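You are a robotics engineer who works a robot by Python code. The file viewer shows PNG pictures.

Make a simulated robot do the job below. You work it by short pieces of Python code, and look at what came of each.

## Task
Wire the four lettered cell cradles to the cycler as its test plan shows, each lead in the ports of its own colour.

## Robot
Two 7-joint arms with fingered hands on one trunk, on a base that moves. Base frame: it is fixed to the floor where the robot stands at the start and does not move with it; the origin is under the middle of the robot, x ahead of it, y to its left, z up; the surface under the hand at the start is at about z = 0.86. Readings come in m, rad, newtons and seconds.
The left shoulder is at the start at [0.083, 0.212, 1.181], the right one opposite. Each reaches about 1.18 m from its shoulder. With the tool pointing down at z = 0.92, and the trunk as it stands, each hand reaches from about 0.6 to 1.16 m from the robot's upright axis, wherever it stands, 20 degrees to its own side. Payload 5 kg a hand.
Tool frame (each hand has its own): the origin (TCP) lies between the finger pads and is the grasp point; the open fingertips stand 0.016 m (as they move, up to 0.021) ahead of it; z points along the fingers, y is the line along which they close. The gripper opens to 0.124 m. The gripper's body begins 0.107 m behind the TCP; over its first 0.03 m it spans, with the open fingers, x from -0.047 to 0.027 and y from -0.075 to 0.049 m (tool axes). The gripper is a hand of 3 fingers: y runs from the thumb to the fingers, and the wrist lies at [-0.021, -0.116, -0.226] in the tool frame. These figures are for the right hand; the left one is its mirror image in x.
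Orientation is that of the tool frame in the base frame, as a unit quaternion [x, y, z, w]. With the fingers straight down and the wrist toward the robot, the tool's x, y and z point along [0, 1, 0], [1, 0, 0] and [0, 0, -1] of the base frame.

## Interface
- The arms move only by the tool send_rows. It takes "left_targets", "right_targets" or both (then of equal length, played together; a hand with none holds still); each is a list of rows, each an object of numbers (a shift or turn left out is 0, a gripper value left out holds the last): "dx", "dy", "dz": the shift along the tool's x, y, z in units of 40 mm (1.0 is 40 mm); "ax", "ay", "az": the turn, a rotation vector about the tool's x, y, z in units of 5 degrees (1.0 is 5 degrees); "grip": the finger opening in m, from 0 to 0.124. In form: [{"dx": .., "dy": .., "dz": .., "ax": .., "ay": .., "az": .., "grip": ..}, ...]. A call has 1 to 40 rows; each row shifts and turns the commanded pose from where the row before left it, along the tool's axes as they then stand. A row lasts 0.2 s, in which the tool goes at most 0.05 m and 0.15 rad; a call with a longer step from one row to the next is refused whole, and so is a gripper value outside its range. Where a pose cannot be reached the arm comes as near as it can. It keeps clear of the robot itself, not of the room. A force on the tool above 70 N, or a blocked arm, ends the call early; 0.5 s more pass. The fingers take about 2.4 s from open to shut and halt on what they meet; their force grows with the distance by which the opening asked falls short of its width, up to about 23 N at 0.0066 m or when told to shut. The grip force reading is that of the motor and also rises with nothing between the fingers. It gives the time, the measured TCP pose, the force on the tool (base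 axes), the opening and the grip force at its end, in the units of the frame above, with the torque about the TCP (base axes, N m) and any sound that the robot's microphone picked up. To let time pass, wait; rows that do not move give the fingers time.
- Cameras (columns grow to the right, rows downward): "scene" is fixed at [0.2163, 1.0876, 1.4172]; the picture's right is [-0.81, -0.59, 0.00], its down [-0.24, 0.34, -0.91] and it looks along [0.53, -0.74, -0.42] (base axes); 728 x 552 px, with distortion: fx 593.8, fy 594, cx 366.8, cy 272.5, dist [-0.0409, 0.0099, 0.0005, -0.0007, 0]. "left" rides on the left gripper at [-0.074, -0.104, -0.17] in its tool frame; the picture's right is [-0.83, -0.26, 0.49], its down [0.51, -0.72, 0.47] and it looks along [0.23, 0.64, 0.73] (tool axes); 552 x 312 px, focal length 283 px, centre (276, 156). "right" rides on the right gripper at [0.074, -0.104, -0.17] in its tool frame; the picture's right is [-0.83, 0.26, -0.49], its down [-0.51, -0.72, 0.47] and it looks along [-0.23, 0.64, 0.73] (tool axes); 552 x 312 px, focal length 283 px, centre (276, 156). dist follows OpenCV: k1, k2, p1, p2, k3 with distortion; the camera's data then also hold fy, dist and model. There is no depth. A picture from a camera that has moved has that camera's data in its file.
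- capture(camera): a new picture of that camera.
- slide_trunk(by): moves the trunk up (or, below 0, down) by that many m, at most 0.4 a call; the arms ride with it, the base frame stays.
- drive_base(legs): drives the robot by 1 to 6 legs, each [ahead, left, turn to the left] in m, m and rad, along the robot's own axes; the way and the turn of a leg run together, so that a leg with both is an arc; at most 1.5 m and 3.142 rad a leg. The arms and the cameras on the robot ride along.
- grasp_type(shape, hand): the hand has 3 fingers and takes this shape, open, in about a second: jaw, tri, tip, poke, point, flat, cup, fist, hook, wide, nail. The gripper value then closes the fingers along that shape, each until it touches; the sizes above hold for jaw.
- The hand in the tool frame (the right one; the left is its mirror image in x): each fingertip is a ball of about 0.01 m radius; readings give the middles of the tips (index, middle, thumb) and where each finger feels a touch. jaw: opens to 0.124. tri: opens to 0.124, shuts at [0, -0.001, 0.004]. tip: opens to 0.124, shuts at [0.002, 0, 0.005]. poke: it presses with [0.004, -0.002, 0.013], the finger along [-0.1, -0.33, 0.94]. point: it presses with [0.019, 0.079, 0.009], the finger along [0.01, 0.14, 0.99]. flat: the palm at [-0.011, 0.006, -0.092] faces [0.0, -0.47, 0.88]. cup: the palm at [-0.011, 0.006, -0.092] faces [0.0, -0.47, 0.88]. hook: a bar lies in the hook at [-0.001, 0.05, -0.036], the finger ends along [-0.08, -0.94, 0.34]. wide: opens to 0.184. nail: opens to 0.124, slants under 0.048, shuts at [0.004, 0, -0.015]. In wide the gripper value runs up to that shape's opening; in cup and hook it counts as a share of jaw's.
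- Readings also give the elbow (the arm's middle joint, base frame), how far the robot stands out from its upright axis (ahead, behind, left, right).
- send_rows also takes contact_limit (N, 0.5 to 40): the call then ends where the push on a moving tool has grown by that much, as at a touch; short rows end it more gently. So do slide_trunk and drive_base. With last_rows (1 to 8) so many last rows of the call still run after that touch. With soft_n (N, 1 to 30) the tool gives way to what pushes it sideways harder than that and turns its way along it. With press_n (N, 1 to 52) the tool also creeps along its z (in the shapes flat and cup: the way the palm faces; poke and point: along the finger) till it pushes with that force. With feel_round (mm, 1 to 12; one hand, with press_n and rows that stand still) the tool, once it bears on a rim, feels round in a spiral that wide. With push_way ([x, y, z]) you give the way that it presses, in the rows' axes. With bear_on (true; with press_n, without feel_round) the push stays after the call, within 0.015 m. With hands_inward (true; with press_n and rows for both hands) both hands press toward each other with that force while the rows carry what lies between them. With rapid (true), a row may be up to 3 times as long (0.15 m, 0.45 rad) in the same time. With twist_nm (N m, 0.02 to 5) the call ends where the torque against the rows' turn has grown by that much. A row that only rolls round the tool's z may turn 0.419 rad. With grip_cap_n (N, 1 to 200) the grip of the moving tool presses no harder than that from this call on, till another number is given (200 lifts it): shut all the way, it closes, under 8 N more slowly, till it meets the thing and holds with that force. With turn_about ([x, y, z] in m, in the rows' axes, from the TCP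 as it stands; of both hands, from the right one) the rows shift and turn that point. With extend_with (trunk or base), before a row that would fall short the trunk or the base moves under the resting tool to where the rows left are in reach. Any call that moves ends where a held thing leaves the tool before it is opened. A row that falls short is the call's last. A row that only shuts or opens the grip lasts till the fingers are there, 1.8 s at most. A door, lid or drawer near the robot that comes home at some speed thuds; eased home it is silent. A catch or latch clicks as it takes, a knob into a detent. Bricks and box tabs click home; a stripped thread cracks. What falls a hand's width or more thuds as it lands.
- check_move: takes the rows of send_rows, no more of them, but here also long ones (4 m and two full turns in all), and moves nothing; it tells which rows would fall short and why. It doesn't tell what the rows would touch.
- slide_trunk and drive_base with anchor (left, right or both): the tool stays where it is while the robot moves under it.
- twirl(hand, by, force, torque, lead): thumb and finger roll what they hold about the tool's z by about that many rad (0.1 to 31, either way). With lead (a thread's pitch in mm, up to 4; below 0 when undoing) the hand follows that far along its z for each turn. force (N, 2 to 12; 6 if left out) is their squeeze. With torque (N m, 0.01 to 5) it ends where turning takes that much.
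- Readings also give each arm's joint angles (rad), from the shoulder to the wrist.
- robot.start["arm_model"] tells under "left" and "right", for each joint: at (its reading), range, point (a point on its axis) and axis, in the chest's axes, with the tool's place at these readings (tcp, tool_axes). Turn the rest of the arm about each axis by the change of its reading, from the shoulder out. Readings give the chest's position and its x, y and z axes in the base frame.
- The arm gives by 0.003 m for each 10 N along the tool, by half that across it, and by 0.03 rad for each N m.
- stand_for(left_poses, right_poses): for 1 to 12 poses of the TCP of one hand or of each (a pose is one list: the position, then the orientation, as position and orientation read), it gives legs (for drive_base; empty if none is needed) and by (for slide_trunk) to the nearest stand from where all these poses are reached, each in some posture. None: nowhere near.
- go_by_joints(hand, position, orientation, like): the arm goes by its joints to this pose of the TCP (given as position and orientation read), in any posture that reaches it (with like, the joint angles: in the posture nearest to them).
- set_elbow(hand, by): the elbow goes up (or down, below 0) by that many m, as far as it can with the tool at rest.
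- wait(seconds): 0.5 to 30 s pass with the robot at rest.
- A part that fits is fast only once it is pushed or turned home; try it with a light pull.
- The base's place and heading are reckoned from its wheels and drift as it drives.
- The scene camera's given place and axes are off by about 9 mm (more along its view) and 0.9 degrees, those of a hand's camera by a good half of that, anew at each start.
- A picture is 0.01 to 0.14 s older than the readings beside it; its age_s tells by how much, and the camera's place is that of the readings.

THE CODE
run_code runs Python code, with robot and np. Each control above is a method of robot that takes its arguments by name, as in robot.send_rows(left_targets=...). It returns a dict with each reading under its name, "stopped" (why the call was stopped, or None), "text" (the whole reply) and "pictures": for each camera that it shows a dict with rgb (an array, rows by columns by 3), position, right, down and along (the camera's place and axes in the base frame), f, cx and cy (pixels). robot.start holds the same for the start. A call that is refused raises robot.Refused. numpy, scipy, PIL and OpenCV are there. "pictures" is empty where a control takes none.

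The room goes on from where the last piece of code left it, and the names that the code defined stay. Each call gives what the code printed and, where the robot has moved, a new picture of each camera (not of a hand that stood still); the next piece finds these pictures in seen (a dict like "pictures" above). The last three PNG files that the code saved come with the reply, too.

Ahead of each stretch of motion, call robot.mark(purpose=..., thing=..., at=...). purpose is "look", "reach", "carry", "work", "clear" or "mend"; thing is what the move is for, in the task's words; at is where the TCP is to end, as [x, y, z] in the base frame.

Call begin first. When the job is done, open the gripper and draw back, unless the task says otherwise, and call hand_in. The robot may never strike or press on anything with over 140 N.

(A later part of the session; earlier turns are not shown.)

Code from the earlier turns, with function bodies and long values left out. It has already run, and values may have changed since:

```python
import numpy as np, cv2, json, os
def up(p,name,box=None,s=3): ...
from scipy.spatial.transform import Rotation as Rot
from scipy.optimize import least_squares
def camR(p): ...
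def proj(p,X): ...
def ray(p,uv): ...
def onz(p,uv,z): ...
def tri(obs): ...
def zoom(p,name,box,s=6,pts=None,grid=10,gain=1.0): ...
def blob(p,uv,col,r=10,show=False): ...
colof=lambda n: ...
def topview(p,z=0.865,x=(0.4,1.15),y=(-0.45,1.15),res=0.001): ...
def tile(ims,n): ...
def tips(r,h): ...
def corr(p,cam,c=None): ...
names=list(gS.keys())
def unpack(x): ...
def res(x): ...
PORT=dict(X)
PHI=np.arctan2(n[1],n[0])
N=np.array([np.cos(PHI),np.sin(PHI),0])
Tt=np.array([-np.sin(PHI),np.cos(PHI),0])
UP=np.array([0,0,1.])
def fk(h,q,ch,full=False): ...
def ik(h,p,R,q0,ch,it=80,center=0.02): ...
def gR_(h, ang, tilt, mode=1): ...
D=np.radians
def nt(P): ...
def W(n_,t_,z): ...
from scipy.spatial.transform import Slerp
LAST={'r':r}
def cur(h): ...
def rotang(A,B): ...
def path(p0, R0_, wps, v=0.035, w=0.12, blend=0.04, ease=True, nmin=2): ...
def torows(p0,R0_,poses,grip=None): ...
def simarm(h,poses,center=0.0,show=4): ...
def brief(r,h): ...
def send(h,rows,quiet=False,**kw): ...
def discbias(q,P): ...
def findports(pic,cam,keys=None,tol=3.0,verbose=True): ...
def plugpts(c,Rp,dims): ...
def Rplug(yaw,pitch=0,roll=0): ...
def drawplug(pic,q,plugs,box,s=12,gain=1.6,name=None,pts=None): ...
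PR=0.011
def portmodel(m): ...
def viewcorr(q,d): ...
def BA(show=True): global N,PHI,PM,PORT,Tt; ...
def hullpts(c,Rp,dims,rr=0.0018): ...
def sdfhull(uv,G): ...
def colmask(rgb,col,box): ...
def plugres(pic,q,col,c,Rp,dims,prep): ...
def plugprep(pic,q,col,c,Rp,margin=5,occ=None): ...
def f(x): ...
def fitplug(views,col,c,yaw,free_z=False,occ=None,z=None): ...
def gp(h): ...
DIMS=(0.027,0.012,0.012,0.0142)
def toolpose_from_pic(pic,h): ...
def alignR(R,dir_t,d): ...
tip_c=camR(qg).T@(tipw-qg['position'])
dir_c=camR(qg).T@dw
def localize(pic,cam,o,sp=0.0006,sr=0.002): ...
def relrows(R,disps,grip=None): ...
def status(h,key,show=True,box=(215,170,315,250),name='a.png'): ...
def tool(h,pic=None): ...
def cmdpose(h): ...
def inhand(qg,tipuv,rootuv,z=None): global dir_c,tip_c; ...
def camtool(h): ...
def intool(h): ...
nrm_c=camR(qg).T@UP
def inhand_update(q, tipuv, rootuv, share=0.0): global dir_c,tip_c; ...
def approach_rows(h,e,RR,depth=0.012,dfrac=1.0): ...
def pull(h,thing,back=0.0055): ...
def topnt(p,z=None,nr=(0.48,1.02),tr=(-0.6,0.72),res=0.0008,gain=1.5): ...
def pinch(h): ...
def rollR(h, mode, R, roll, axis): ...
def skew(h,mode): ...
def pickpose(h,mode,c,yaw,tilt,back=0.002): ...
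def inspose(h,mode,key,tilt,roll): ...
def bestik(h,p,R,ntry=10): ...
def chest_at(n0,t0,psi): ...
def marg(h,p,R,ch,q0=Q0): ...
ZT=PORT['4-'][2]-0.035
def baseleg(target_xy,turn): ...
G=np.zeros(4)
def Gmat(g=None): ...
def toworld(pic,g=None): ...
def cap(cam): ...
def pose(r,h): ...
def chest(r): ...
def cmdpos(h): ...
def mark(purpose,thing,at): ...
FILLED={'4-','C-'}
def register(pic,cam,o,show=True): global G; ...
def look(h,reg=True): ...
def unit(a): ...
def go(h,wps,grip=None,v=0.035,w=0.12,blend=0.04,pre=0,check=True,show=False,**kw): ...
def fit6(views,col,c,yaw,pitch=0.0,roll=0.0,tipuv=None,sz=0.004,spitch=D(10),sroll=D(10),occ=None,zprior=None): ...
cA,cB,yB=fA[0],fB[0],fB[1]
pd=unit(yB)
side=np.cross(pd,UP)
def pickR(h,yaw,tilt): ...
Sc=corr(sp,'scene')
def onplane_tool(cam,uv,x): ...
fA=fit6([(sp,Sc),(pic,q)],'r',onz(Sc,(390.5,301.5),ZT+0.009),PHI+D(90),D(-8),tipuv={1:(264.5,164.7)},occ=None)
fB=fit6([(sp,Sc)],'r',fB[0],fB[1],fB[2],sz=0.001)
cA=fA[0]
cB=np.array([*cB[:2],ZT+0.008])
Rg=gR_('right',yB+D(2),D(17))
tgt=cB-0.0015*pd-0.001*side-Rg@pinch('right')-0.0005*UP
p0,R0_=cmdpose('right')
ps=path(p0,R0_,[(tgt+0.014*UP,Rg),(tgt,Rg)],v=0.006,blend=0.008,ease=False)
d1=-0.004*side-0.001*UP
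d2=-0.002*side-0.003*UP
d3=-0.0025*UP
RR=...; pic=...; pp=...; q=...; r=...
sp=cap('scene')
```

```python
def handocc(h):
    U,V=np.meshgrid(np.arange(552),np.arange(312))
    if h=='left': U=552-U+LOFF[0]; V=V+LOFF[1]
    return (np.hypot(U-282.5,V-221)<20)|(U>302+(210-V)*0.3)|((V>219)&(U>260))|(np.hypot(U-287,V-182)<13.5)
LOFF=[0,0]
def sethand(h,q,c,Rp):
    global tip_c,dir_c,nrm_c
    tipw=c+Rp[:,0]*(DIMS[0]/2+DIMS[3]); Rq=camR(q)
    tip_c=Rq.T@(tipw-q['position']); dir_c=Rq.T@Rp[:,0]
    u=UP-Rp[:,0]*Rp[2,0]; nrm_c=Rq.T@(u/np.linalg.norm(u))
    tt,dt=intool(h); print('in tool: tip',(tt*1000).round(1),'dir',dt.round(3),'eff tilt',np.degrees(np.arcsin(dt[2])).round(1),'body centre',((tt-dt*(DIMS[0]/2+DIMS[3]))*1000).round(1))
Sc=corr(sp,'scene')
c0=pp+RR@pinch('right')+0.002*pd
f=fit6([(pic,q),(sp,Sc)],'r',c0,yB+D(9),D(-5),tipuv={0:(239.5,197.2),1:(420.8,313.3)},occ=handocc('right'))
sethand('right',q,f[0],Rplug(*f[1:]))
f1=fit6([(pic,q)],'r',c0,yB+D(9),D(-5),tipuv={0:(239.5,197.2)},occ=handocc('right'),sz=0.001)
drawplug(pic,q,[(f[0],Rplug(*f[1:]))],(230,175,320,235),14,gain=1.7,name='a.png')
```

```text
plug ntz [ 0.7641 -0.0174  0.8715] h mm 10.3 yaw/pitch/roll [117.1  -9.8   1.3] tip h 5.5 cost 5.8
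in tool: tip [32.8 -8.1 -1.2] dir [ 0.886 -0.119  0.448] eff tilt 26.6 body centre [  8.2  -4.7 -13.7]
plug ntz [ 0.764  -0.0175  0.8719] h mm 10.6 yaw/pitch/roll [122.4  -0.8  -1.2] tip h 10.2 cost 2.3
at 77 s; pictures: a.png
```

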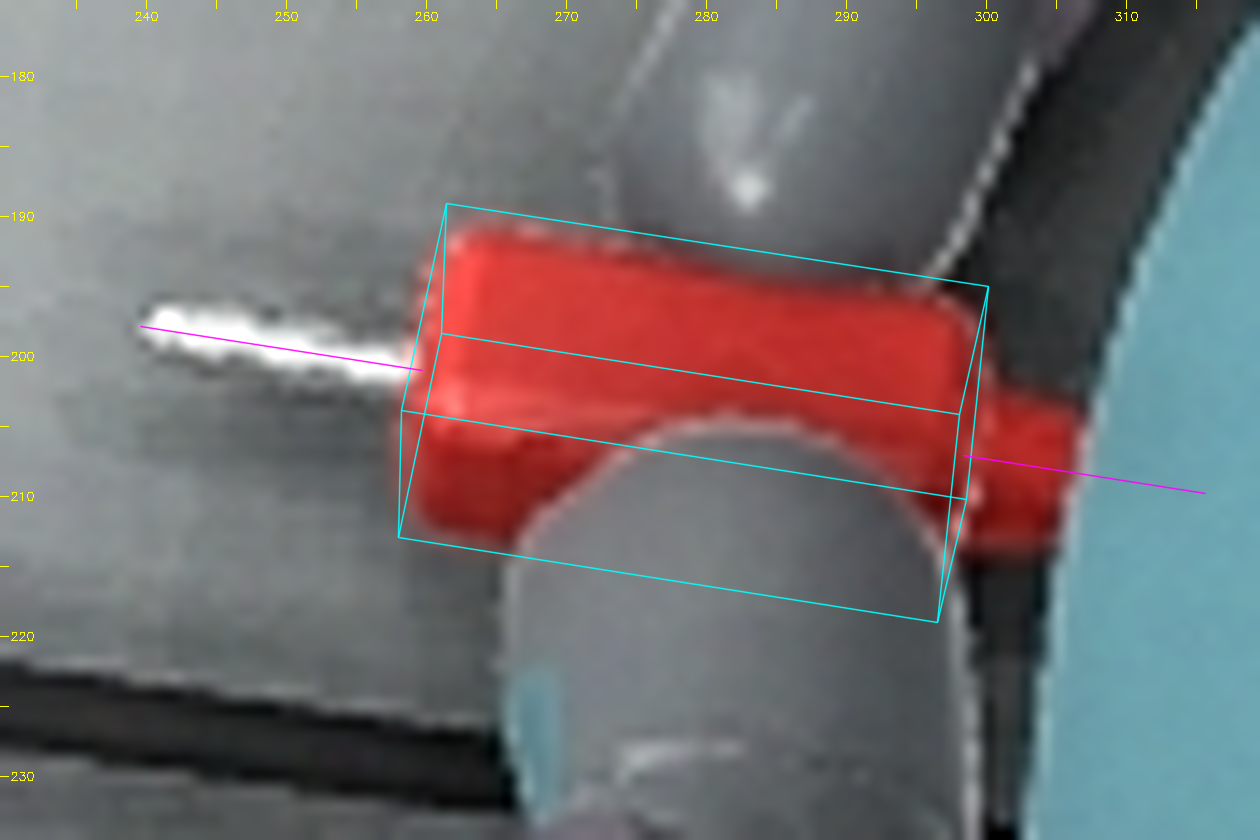

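```python
def slide_to_y(h,ytarget):
    global tip_c
    t,Rm=camtool(h); cc=tip_c-dir_c*(DIMS[0]/2+DIMS[3]); k=(ytarget-t[1])/(Rm@cc)[1]
    tip_c=tip_c*k
    tt,dt=intool(h); print('in tool: tip',(tt*1000).round(1),'centre',((tt-dt*(DIMS[0]/2+DIMS[3]))*1000).round(1),'eff tilt',np.degrees(np.arcsin(dt[2])).round(1),'depth',np.linalg.norm(cc*k).round(4))
slide_to_y('right',-0.0028)
def insR(h,roll):
    tip_t,dir_t=intool(h)
    R=alignR(gR_(h,PHI+skew(h,1),np.arcsin(dir_t[2])),dir_t,N)
    # level the closing line, then roll (thumb up > 0)
    y=R[:,1]; a=np.arctan2(y[2],abs(y@Tt))
    return rollR(h,1,R,roll+a,N)
def prepose(h,key,roll,gap=0.010):
    tip_t,dir_t=intool(h); Ri=insR(h,roll); return PORT[key]-gap*N-Ri@tip_t,Ri
pre,Ri=prepose('right','C+',D(-20)); print(nt(Ri[:,1]),nt(pre))
p0,R0_=cmdpose('right')
Rmid=Slerp([0,1],Rot.from_matrix([R0_,Ri]))
mark('carry','red lead plug to cradle C plus',pre+0.024*N)
r=go('right',[(p0+0.045*UP,Rmid(0.05).as_matrix()),(pre-0.035*N+0.04*UP,Rmid(0.93).as_matrix()),(pre-0.012*N+0.003*UP,Ri),(pre,Ri)],v=0.02,w=0.13,blend=0.025,show=True,grip_cap_n=200)
def status(h,key,box=(205,160,325,250),name='a.png',reg=False):
    pic,q2=look(h,reg)
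    tw=q2['position']+camR(q2)@tip_c
    print('tip-port mm',(nt(tw-PORT[key])*1000).round(1),'dir',nt(camR(q2)@dir_c).round(3))
    if h=='left': box=(552-box[2],box[1],552-box[0],box[3])
    zoom(pic,name,box,12,gain=1.7,grid=5,pts=proj(q2,np.array([tw,tw-DIMS[3]*camR(q2)@dir_c,PORT[key]])))
    return pic,q2,tw
pic,q2,tw=status('right','C+')
sp=cap('scene');zoom(sp,'b.png',(320,200,560,360),7,gain=1.5)
```

```text
in tool: tip [32.  -6.2  2. ] centre [  7.5  -2.9 -10.4] eff tilt 26.6 depth 0.202
[-0.1192 -0.933   0.3396] [ 0.9403 -0.1789  0.8851]
0 [ 1.86  1.06 -1.44  1.53  1.84 -0.86 -0.15] 0.0 0.0 elbow [ 0.26 -0.21  1.12]
4 [ 1.85  1.12 -1.37  1.65  1.5  -0.78  0.32] 0.0 0.0 elbow [ 0.23 -0.22  1.12]
8 [ 1.77  1.11 -1.3   1.73  0.84 -0.84  1.14] 0.0 0.0 elbow [ 0.23 -0.22  1.11]
12 [ 1.69  0.99 -1.2   1.68  0.42 -1.18  1.67] 0.0 0.0 elbow [ 0.27 -0.2   1.07]
16 [ 1.67  0.77 -1.13  1.46  0.17 -1.53  1.96] 0.0 0.0 elbow [ 0.35 -0.14  1.04]
20 [ 1.63  0.6  -1.05  1.23  0.02 -1.57  2.03] 0.0 0.0 elbow [ 0.4  -0.09  1.01]
t 81.9 stop: None | ntz [ 0.9402 -0.1787  0.8843] F ntz [-0.6  0.3 -0.2] M [-0.03, -0.02, 0.01] w 0.0049 gf 23.2
   q [1.847, 0.665, -1.45, 1.239, 0.286, -1.539, 2.225] elbow [ 0.4  -0.11  1.08] tips [[0.0063, 0.0119, -0.0143], [-0.0132, -0.0016, -0.0708], [0.0024, -0.0161, -0.017]]
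   > right_touch: [[0.0025, 0.0052, -0.011], -, [0.002, -0.0078, -0.0118]]
   > right joints allow a turn about the tool's z of: [1.396, -2.094]
ports [] loc [0. 0. 0. 0. 0. 0.]
tip-port mm [-8.9  1.8  0.2] dir [ 1.     0.003 -0.002]
at 82 s; pictures: scene, right, a.png, b.png
```

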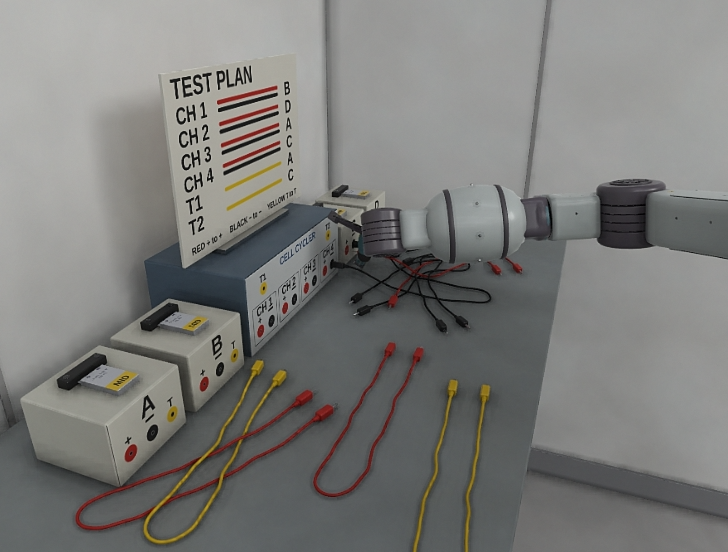

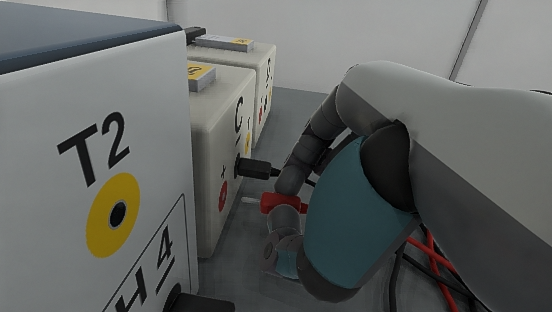

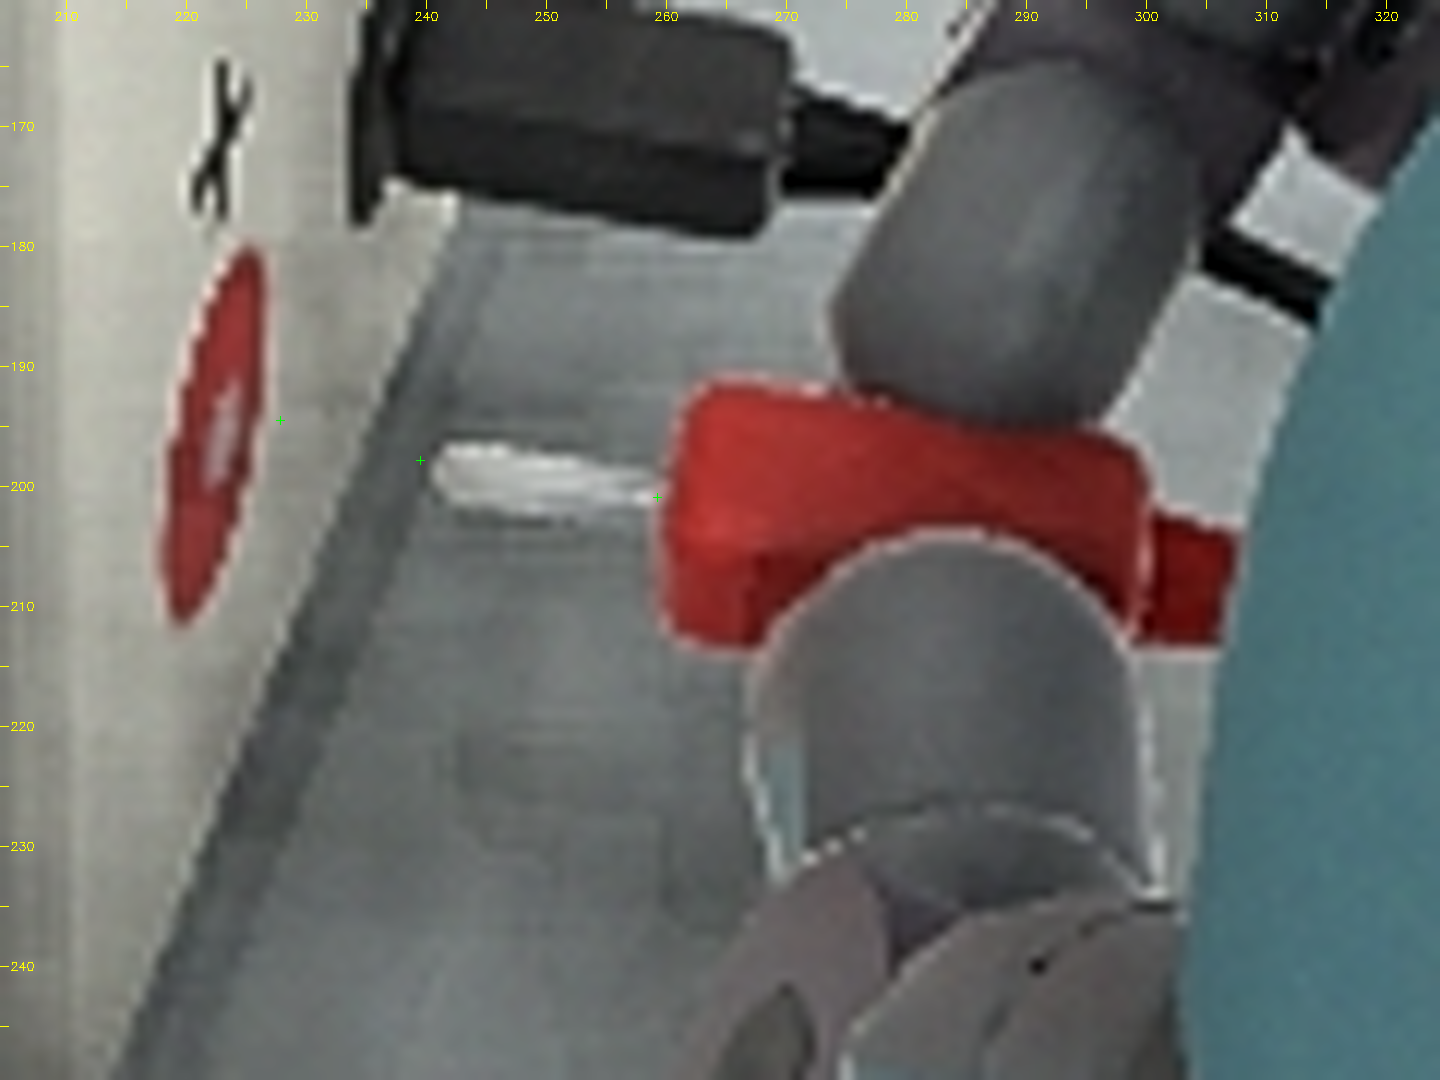

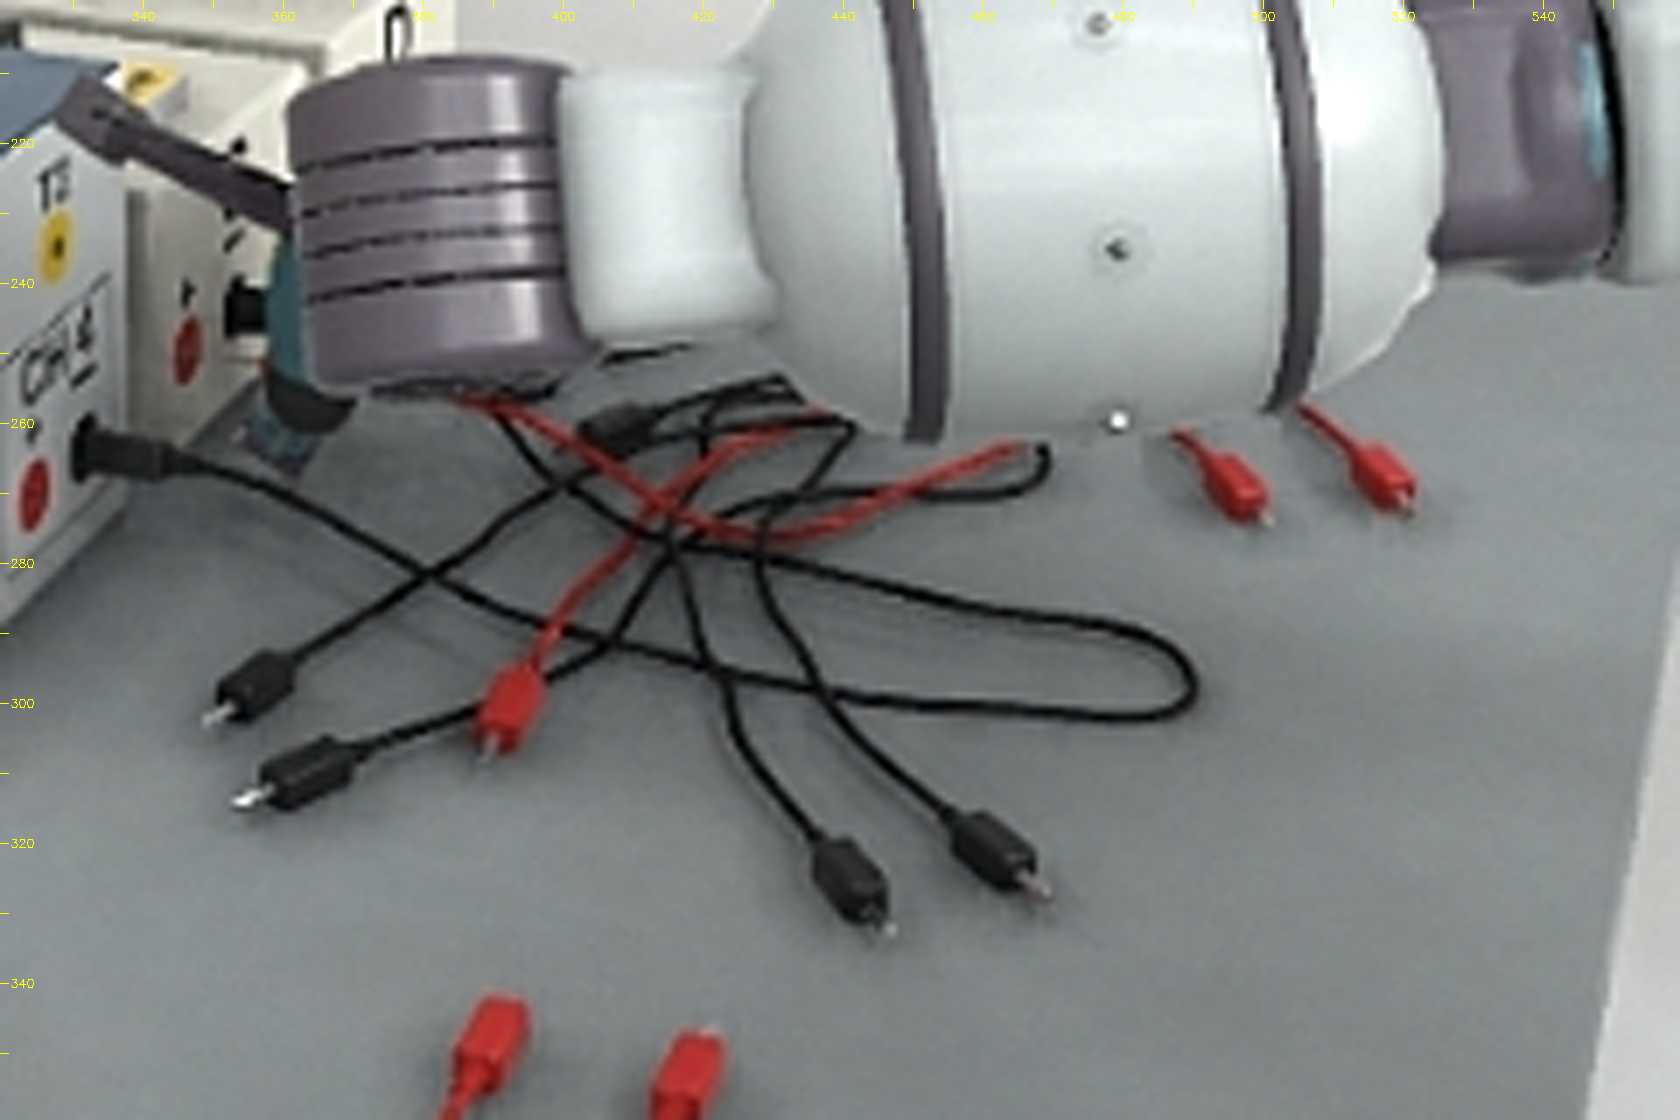

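```python
pic=cap('right');q=corr(pic,'right')
print(nt(q['position']),LAST['r']['robot x, y, heading'],LAST['r']['chest position'])
zoom(pic,'a.png',(60,60,310,290),6,gain=1.7,pts=proj(q,np.array([PORT[k] for k in ['T2','C+','C-','CT','D+','D-','DT','4-']])))
for k,uv in [('T2',(113,215)),('C+',(222.3,196)),('CT',(248,143))]:
    b,sz=discbias(q,PORT[k]); c,s_=blob(pic,uv,colof(k),r=int(sz.max()/2+6)); print(k,c-b-proj(q,PORT[k])[0],s_,sz)
```

```text
[ 0.9405 -0.0138  1.0239] [-0.0719, 0.4553, 0.054] [-0.0065, 0.4589, 1.1898]
T2 [-18.5247   5.0371] (46.20305633544922, 89.38255310058594) [40.8304 85.499 ]
C+ [-5.271   1.3896] (6.671510219573975, 31.573577880859375) [ 5.9632 31.1658]
CT [-3.8223  0.7284] (3.4080851078033447, 22.941343307495117) [ 3.2648 22.6277]
at 82 s; pictures: a.png
```

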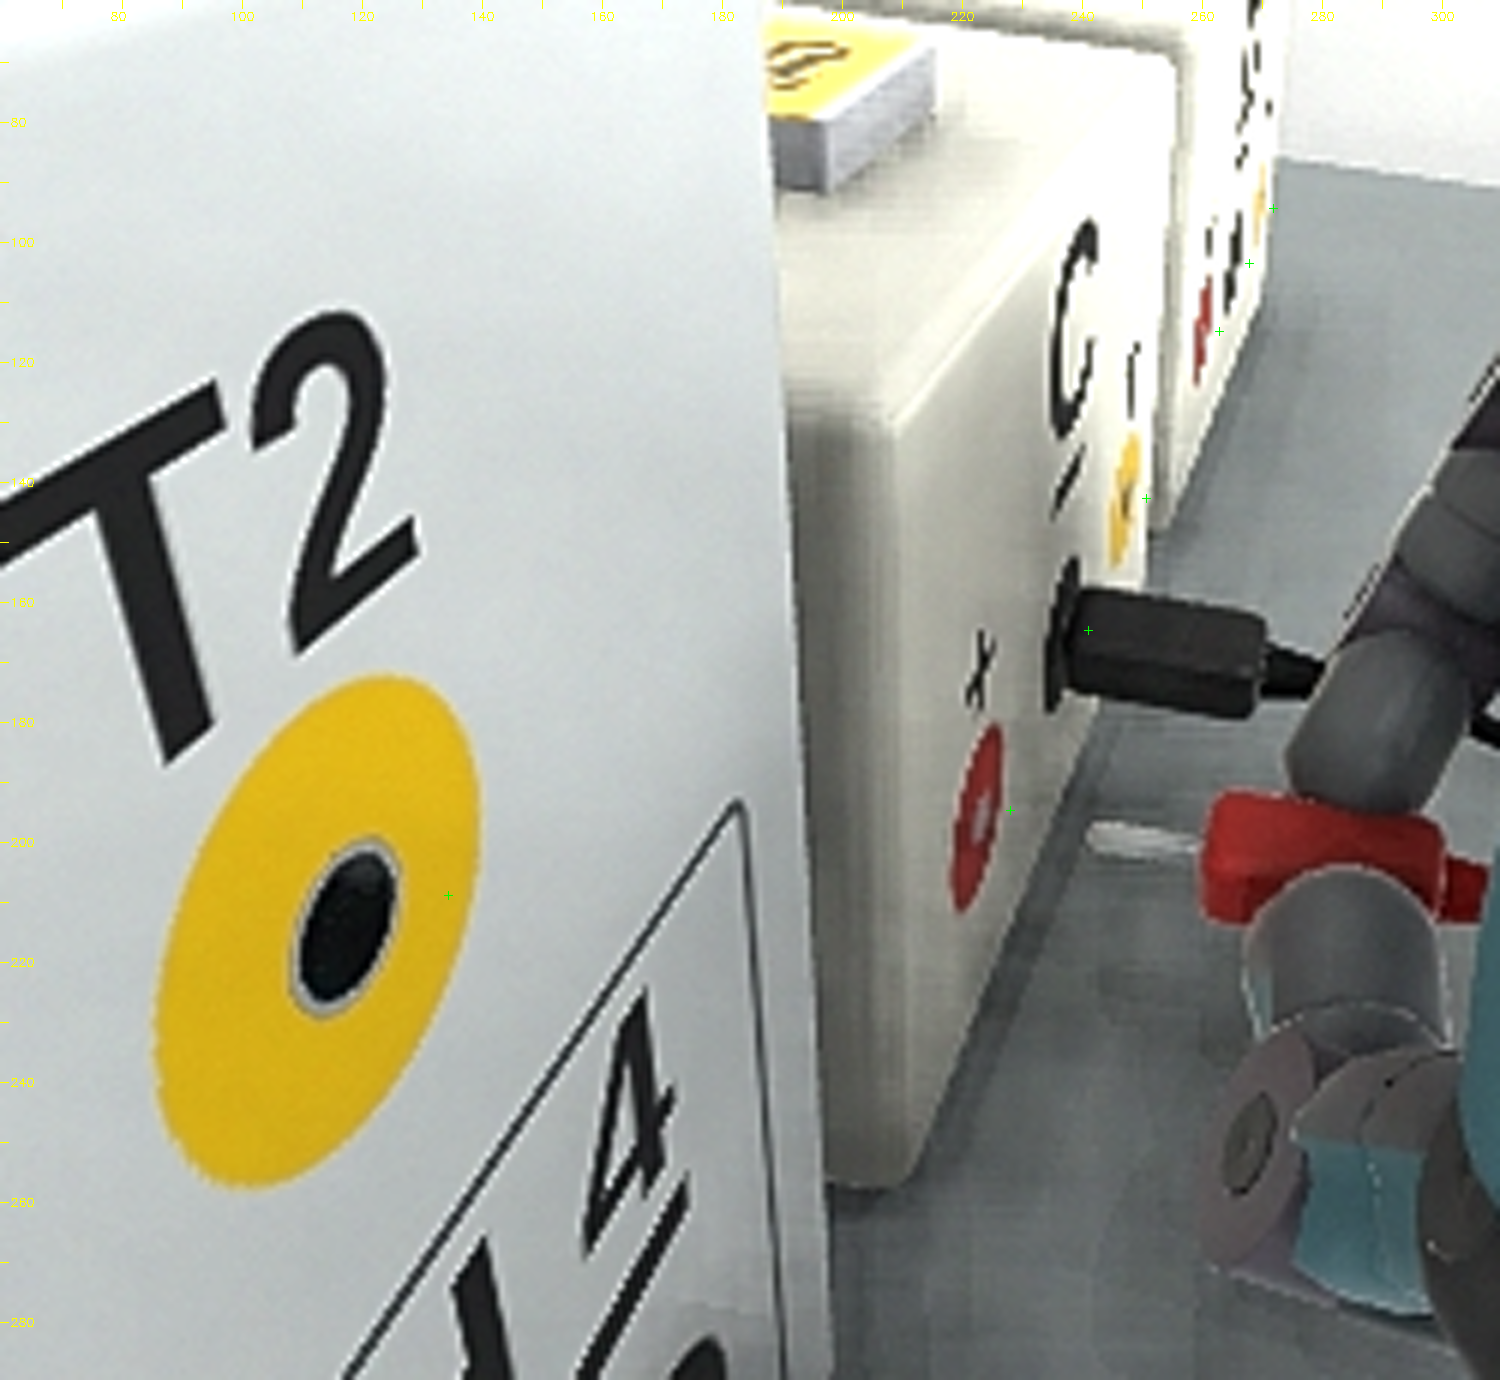

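```python
_a=np.linspace(0,2*np.pi,12,endpoint=False)
def handmask(h):
    poly=np.array([(552,85),(440,82),(375,56),(345,62),(330,88),(272,180),(258,215),(246,290),(300,312),(420,312),(420,225),(490,312),(552,312)])
    if h=='left': poly=np.stack([552-poly[:,0],poly[:,1]],1)
    m=np.zeros((312,552),np.uint8); cv2.fillPoly(m,[poly.astype(np.int32)],1); return m>0
HM={h:handmask(h) for h in('left','right')}
def coarse(pic,cam,q,keys,rng=0.006):
    im=pic['rgb'].astype(np.float32); g=im.mean(2)
    M={'r':np.clip((im[...,0]-im[...,1])/(im[...,0]+im[...,1]+20)/0.4,0,1),'y':np.clip(((im[...,0]+im[...,1])/2-im[...,2])/(g+20)/0.7,0,1),'k':np.clip(1.6-g/50,0,1)}
    ring=np.outer(np.cos(_a),Tt)+np.outer(np.sin(_a),UP)
    ks=[];P=[]
    for k in keys:
        if (PORT[k]-q['position'])@q['along']<0.04: continue
        u,v=proj(q,PORT[k])[0]
        if 3<u<549 and 3<v<309 and not HM[cam][int(v),int(u)]: ks.append(k);P.append(np.vstack([PORT[k]+0.008*ring,PORT[k]+0.0135*ring]))
    if not ks: return np.zeros(6)
    P=np.array(P);wt=np.r_[np.ones(12),-np.ones(12)];best=(-1e9,None)
    gs=np.arange(-rng,rng+1e-9,0.001)
    for a in gs:
        for b in gs:
            for c in (-0.002,0,0.002):
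                d=a*N+b*Tt+c*UP
                uv=proj(q,(P-d).reshape(-1,3)).reshape(len(ks),24,2); u=np.clip(uv[...,0].round().astype(int),0,551);v=np.clip(uv[...,1].round().astype(int),0,311)
                s=sum(M[colof(k)][v[i],u[i]]@wt for i,k in enumerate(ks))-0.01*(a*a+b*b+4*c*c)*1e6*len(ks)
                if s>best[0]: best=(s,d)
    return np.r_[best[1],0,0,0]
def findports2(pic,cam,q,keys,tol=2.5,verbose=False):
    o={}
    for k in keys:
        P=PORT[k]
        if (P-q['position'])@q['along']<0.04: continue
        uv=proj(q,P)[0]
        if not(0<uv[0]<551 and 0<uv[1]<311) or HM[cam][int(uv[1]),int(uv[0])]: continue
        b,sz=discbias(q,P)
        e=proj(q,P+PR*(np.outer(np.cos(_a),Tt)+np.outer(np.sin(_a),UP)))
        if e.min()<1 or e[:,0].max()>550 or e[:,1].max()>310: continue
        try: c,s_=blob(pic,uv,colof(k),r=int(sz.max()*0.5+6))
        except Exception as ex: continue
        t_=tol*max(1,sz.max()/30)
        ok=np.linalg.norm(c-b-uv)<t_ and abs(max(s_)-sz.max())<0.07*sz.max()+.6 and abs(min(s_)-sz.min())<1.1+0.05*sz.min() and min(s_)>2
        if ok: o[k]=c-b
        if verbose: print('  ',k,(c-b-uv).round(2),np.round(s_,1),sz.round(1),ok)
    return o
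def localize2(q,o,sp=(0.003,0.002,0.0012),sr=0.002):
    ks=list(o)
    if not ks: return q,np.zeros(6)
    P=np.array([PORT[k] for k in ks]);U=np.array([o[k] for k in ks])
    sg=np.hypot(0.2,0.00025*q['f']/((P-q['position'])@q['along']))[:,None]
    s=least_squares(lambda d:np.r_[((proj(viewcorr(q,d),P)-U)/sg).ravel(),nt(d[:3])/np.array(sp),d[3:]/sr],np.zeros(6),x_scale=0.001,loss='soft_l1')
    return viewcorr(q,s.x),s.x
LOGV=[]
def look(h,reg=False,verbose=False):
    global G
    pic=cap(h); q=corr(pic,h); keys=[k for k in names if k not in FILLED]
    q1=viewcorr(q,coarse(pic,h,q,keys)); o=findports2(pic,h,q1,keys,verbose=verbose)
    q2,d=localize2(q,o)
    if o: o=findports2(pic,h,q2,keys) or o; q2,d=localize2(q,o)
    print('ports',list(o),'cam corr ntz',(nt(d[:3])*1000).round(1),'rot',(nt(d[3:])*1000).round(1),'rms',np.sqrt(np.mean([(proj(q2,PORT[k])[0]-o[k])**2 for k in o])).round(2) if o else None)
    LOGV.append((h,pic,o)); LAST['q']=q2; LAST['d']=d
    return pic,q2
pic,q2=look('right',verbose=True)
inhand_update(q2,(240.2,198.6),(260,201.3),0.4)
pp,RR=tool('right',pic)
tw=q2['position']+camR(q2)@tip_c; e=PORT['C+']-tw; print(nt(e))
rows,R1=approach_rows('right',e,RR,0.010)
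mark('work','red lead plug into cradle C plus',pp+e+0.014*N)
r=send('right',rows+[{},{}],contact_limit=4)
pic,q2,tw=status('right','C+')
```

```text
T2 [-0.64 -0.72] [46.2 89.4] [46.3 89.6] True
   C+ [ 0.02 -0.52] [ 6.7 31.6] [ 6.6 31.6] True
   CT [-0.15 -0.22] [ 3.3 22.6] [ 3.6 22.8] True
   D+ [-0.03 -0.46] [ 2.6 16.3] [ 2.3 18.5] False
   D- [-0.18  0.25] [ 2.5 15.7] [ 1.9 16.8] True
   DT [6.72 3.2 ] [14.5 26.5] [ 1.5 15.5] False
ports ['T2', 'C+', 'CT', 'D-'] cam corr ntz [-3.3 -2.6 -0. ] rot [-0.5 -0.3  0.2] rms 0.25
tip shift mm [-0.5  0.2 -0.5] dir ntz [ 1.     0.01  -0.021]
[0.0127 0.0007 0.0002]
t 84.2 stop: stopped in row 9 (right hand): the force on the tool changed by as much as was asked; the commanded pose now lies on the row's line, as far along as the tool got | ntz [ 0.9589 -0.1781  0.8839] F ntz [ 0.9 -1.   0.9] M [0.01, 0.01, -0.06] w 0.0045 gf 23.1
   q [1.845, 0.62, -1.438, 1.168, 0.269, -1.517, 2.231] elbow [ 0.42 -0.1   1.07] tips [[0.0063, 0.0119, -0.0143], [-0.0132, -0.0016, -0.0708], [0.0028, -0.0161, -0.0169]]
   > right_touch: [[0.0031, 0.0048, -0.0109], -, [0.0018, -0.0078, -0.0119]]
   > right joints allow a turn about the tool's z of: [1.396, -3.84]
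   > stopped in row 9 (right hand): the force on the tool changed by as much as was asked; the commanded pose now lies on the row's line, as far along as the tool got
ports [] cam corr ntz [0. 0. 0.] rot [0. 0. 0.] rms None
tip-port mm [ 7.8  1.4 -0.9] dir [ 1.    -0.001 -0.001]
at 84 s; pictures: scene, right, a.png
```

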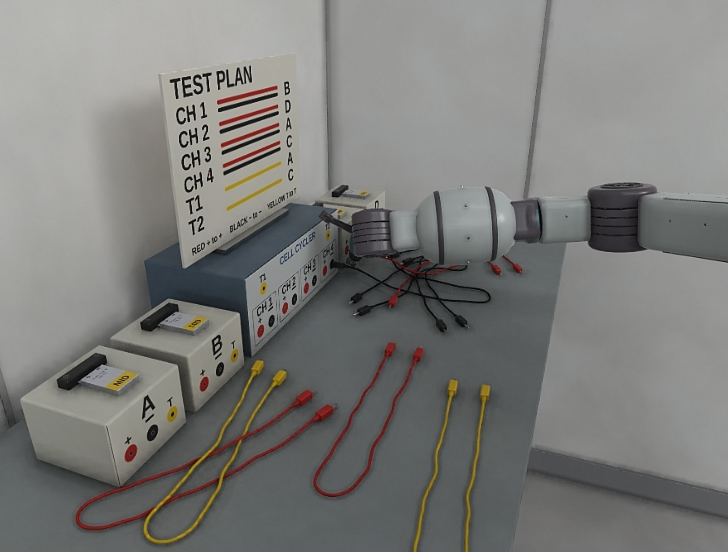

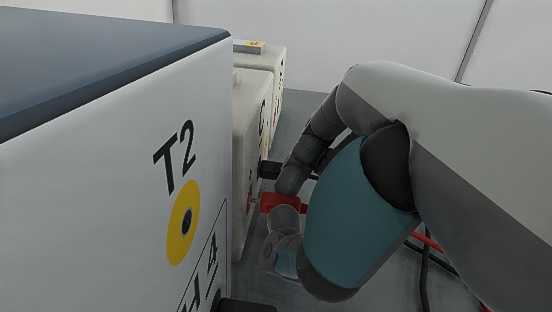

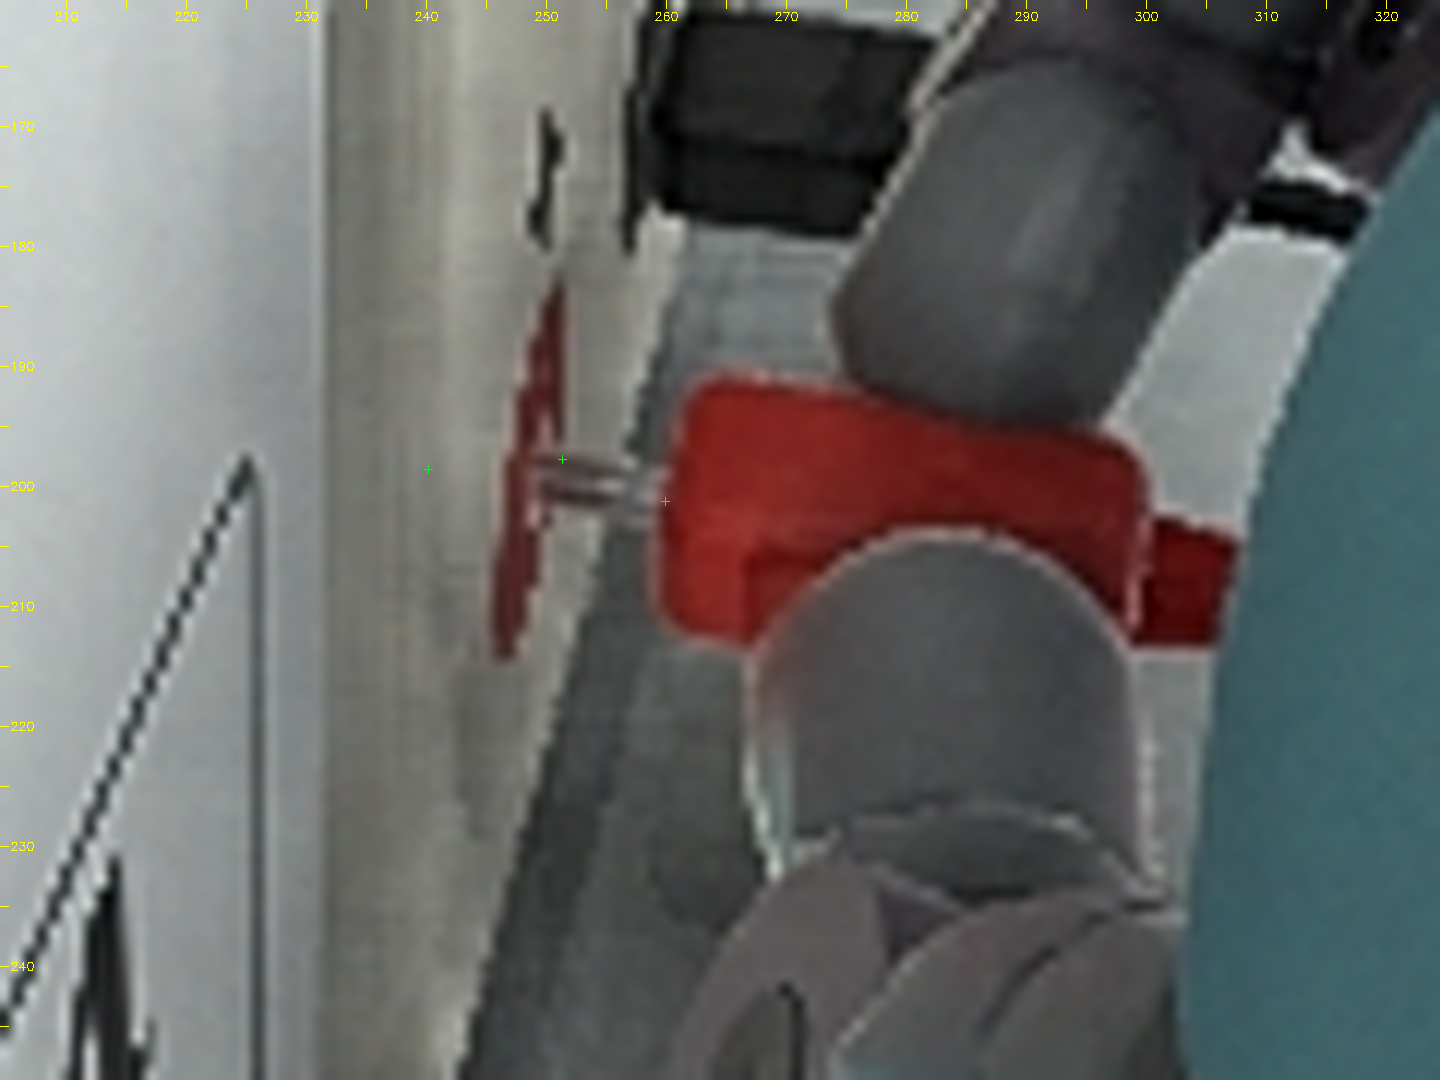

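```python
def heard(r): return [l for l in r['text'].split('\n') if 'heard' in l]
def push(h,d=0.008,force=18,up=0.0012,still=4):
    pp,RR=tool(h); dv=d*N+up*UP
    r=send(h,relrows(RR,[dv/3]*3+[0*UP]*still),press_n=force,push_way=[float(v) for v in RR.T@N],quiet=True)
    p2,_=tool(h)
    print('push: F',nt(r[h+'_mean force']).round(1),'last',nt(r[h+'_force']).round(1),'moved mm',(nt(p2-pp)*1000).round(1),'w',r[h+'_grip_width'],'gf',r[h+'_grasp_force'],r['stopped'],heard(r),'touch',r.get(h+'_touch'))
    return r
def pull(h,thing):
    pp,RR=tool(h); f=-nt(LAST['r'][h+'_force'])[0]; d=-(0.0003*max(f,0)+0.0008)*N
    mark('work',thing+', light pull',pp-0.003*N)
    r=send(h,relrows(RR,[d/2,d/2]+[0*UP]*3),press_n=4,push_way=[float(v) for v in RR.T@-N],quiet=True)
    p2,_=tool(h)
    print('pull: F',nt(r[h+'_mean force']).round(1),'moved mm',(nt(p2-pp)*1000).round(1),'w',r[h+'_grip_width'],r['stopped'],heard(r))
    return r
r=push('right')
if heard(r): r=pull('right','red lead plug in cradle C plus')
pic,q2,tw=status('right','C+')
```

```text
push: F [-13.6   0.7  -1.6] last [-14.8   0.9  -2.2] moved mm [12.  -0.3  1.2] w 0.0054 gf 22.7 None ['heard: snap'] touch [[0.0023, 0.0054, -0.0097], None, [0.0003, -0.0075, -0.0116]]
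pull: F [ 8.2 -1.8 -0.3] moved mm [-2.9  1.1 -1.3] w 0.0042 None []
ports ['T2'] cam corr ntz [-2.9 -2.2  0.4] rot [-0.1  0.  -0.1] rms 0.08
tip-port mm [13.9  0.1 -0.6] dir [1.    0.002 0.001]
at 87 s; pictures: scene, right, a.png
```

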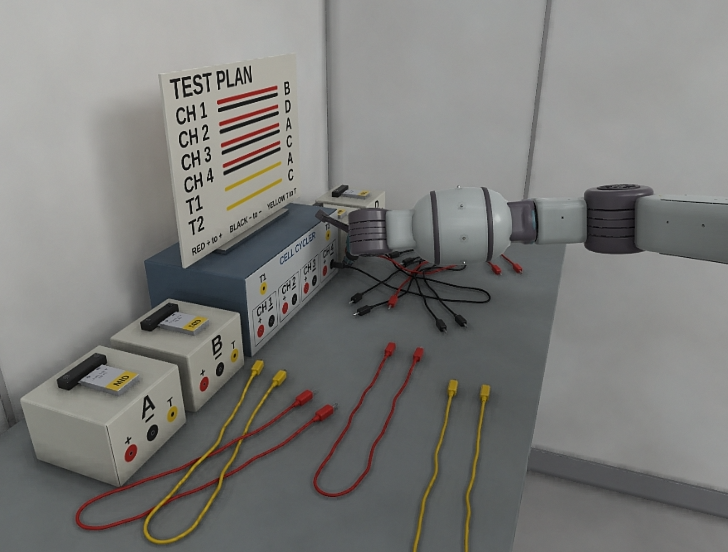

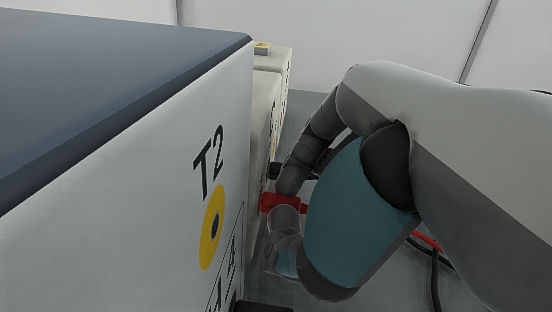

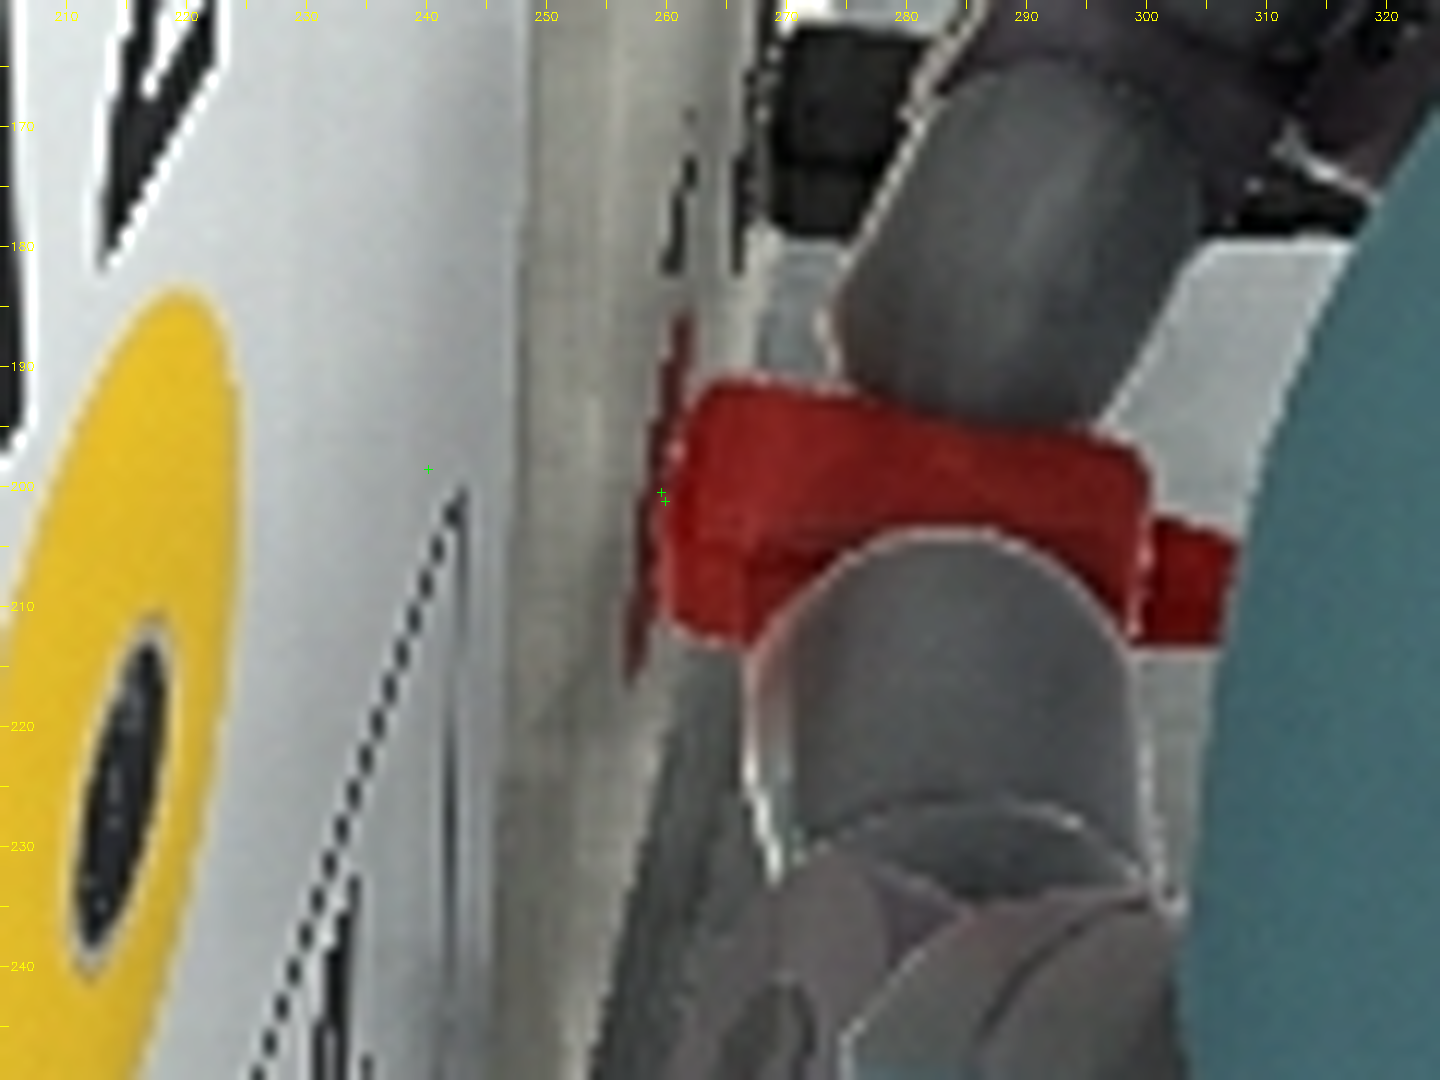

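```python
FILLED.add('C+')
def pull(h,thing):
    pp,RR=tool(h); f=-nt(LAST['r'][h+'_force'])[0]; d=-(0.00015*max(f,0))*N
    mark('work',thing+', light pull',pp-0.003*N)
    r=send(h,relrows(RR,[d/2,d/2]+[0*UP]*3),press_n=4,push_way=[float(v) for v in RR.T@-N],quiet=True)
    p2,_=tool(h)
    print('pull: F',nt(r[h+'_mean force']).round(1),'last',nt(r[h+'_force']).round(1),'moved mm',(nt(p2-pp)*1000).round(1),'w',r[h+'_grip_width'],r['stopped'],heard(r))
    return r
def release(h,thing,grip=0.02,dist=0.045):
    p0,R0_=cmdpose(h); a=p0+0.001*N; b=a-dist*R0_[:,2]-0.005*N
    mark('clear',thing,b)
    return p0,R0_,a,b
def leave_to(h,thing,nextthing,c,yaw,tilt=D(23),via=None,grip=0.02,back=0.03,up=0.04,v=0.035,show=False):
    p0,R0_=cmdpose(h); a=p0+0.001*N; b=a-0.045*R0_[:,2]-0.005*N
    Rg=pickR(h,yaw,tilt); tgt=c-Rg@pinch(h); hov=tgt-back*unit(yaw)+up*UP
    ps=path(a,R0_,[(b,R0_)]+(via or [])+[(hov,Rg)],v=v,w=0.135,blend=0.03)
    # slow start while the tips leave the plug
    ps=[(a,R0_)]*2+ps
    rows=torows(p0,R0_,ps,[grip]+[None]*(len(ps)-1))
    tx=robot.check_move(**{h+'_targets':rows})['text']
    if not tx.startswith('every'): print(tx); raise RuntimeError('reach')
    if show: simarm(h,ps,0.01)
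    mark('reach',nextthing,tgt)
    return send(h,rows)
sp=cap('scene');Sc=corr(sp,'scene')
fA=fit6([(sp,Sc)],'r',onz(Sc,(392,300.5),ZT+0.009),PHI+D(90),D(-8),sz=0.001)
r=leave_to('right','red lead plug in cradle C plus','other plug of the red lead',fA[0],fA[1],tilt=D(18),via=[(W(0.86,-0.09,0.95),gR_('right',PHI+D(35),D(20)))])
pic,q=look('right')
sp=cap('scene');Sc=corr(sp,'scene')
drawplug(pic,q,[(fA[0],Rplug(*fA[1:]))],(170,130,330,290),8,gain=1.5,name='a.png')
zoom(sp,'b.png',(320,200,560,360),7,gain=1.5)
```

```text
plug ntz [ 0.8189 -0.0193  0.8703] h mm 9.0 yaw/pitch/roll [ 88.7 -11.6   1.2] tip h 3.4 cost 2.7
t 91.3 stop: None | ntz [ 0.8224 -0.0495  0.8965] F ntz [-0.3 -0.2  0.1] M [-0.01, -0.03, 0.01] w 0.0205 gf 0.1
   q [1.819, 1.052, -1.316, 1.574, 1.381, -0.853, 0.55] elbow [ 0.25 -0.21  1.11] tips [[0.0051, 0.02, -0.014], [-0.0134, -0.0045, -0.0567], [0.0031, -0.0213, -0.0161]]
   > right joints allow a turn about the tool's z of: [2.967, -2.269]
ports ['T2', '1+', '1-', '2+', '2-', '3+', '3-', '4+'] cam corr ntz [-2.5 -0.6 -0.8] rot [ 1.5  0.4 -0.6] rms 0.06
at 91 s; pictures: scene, right, a.png, b.png
```

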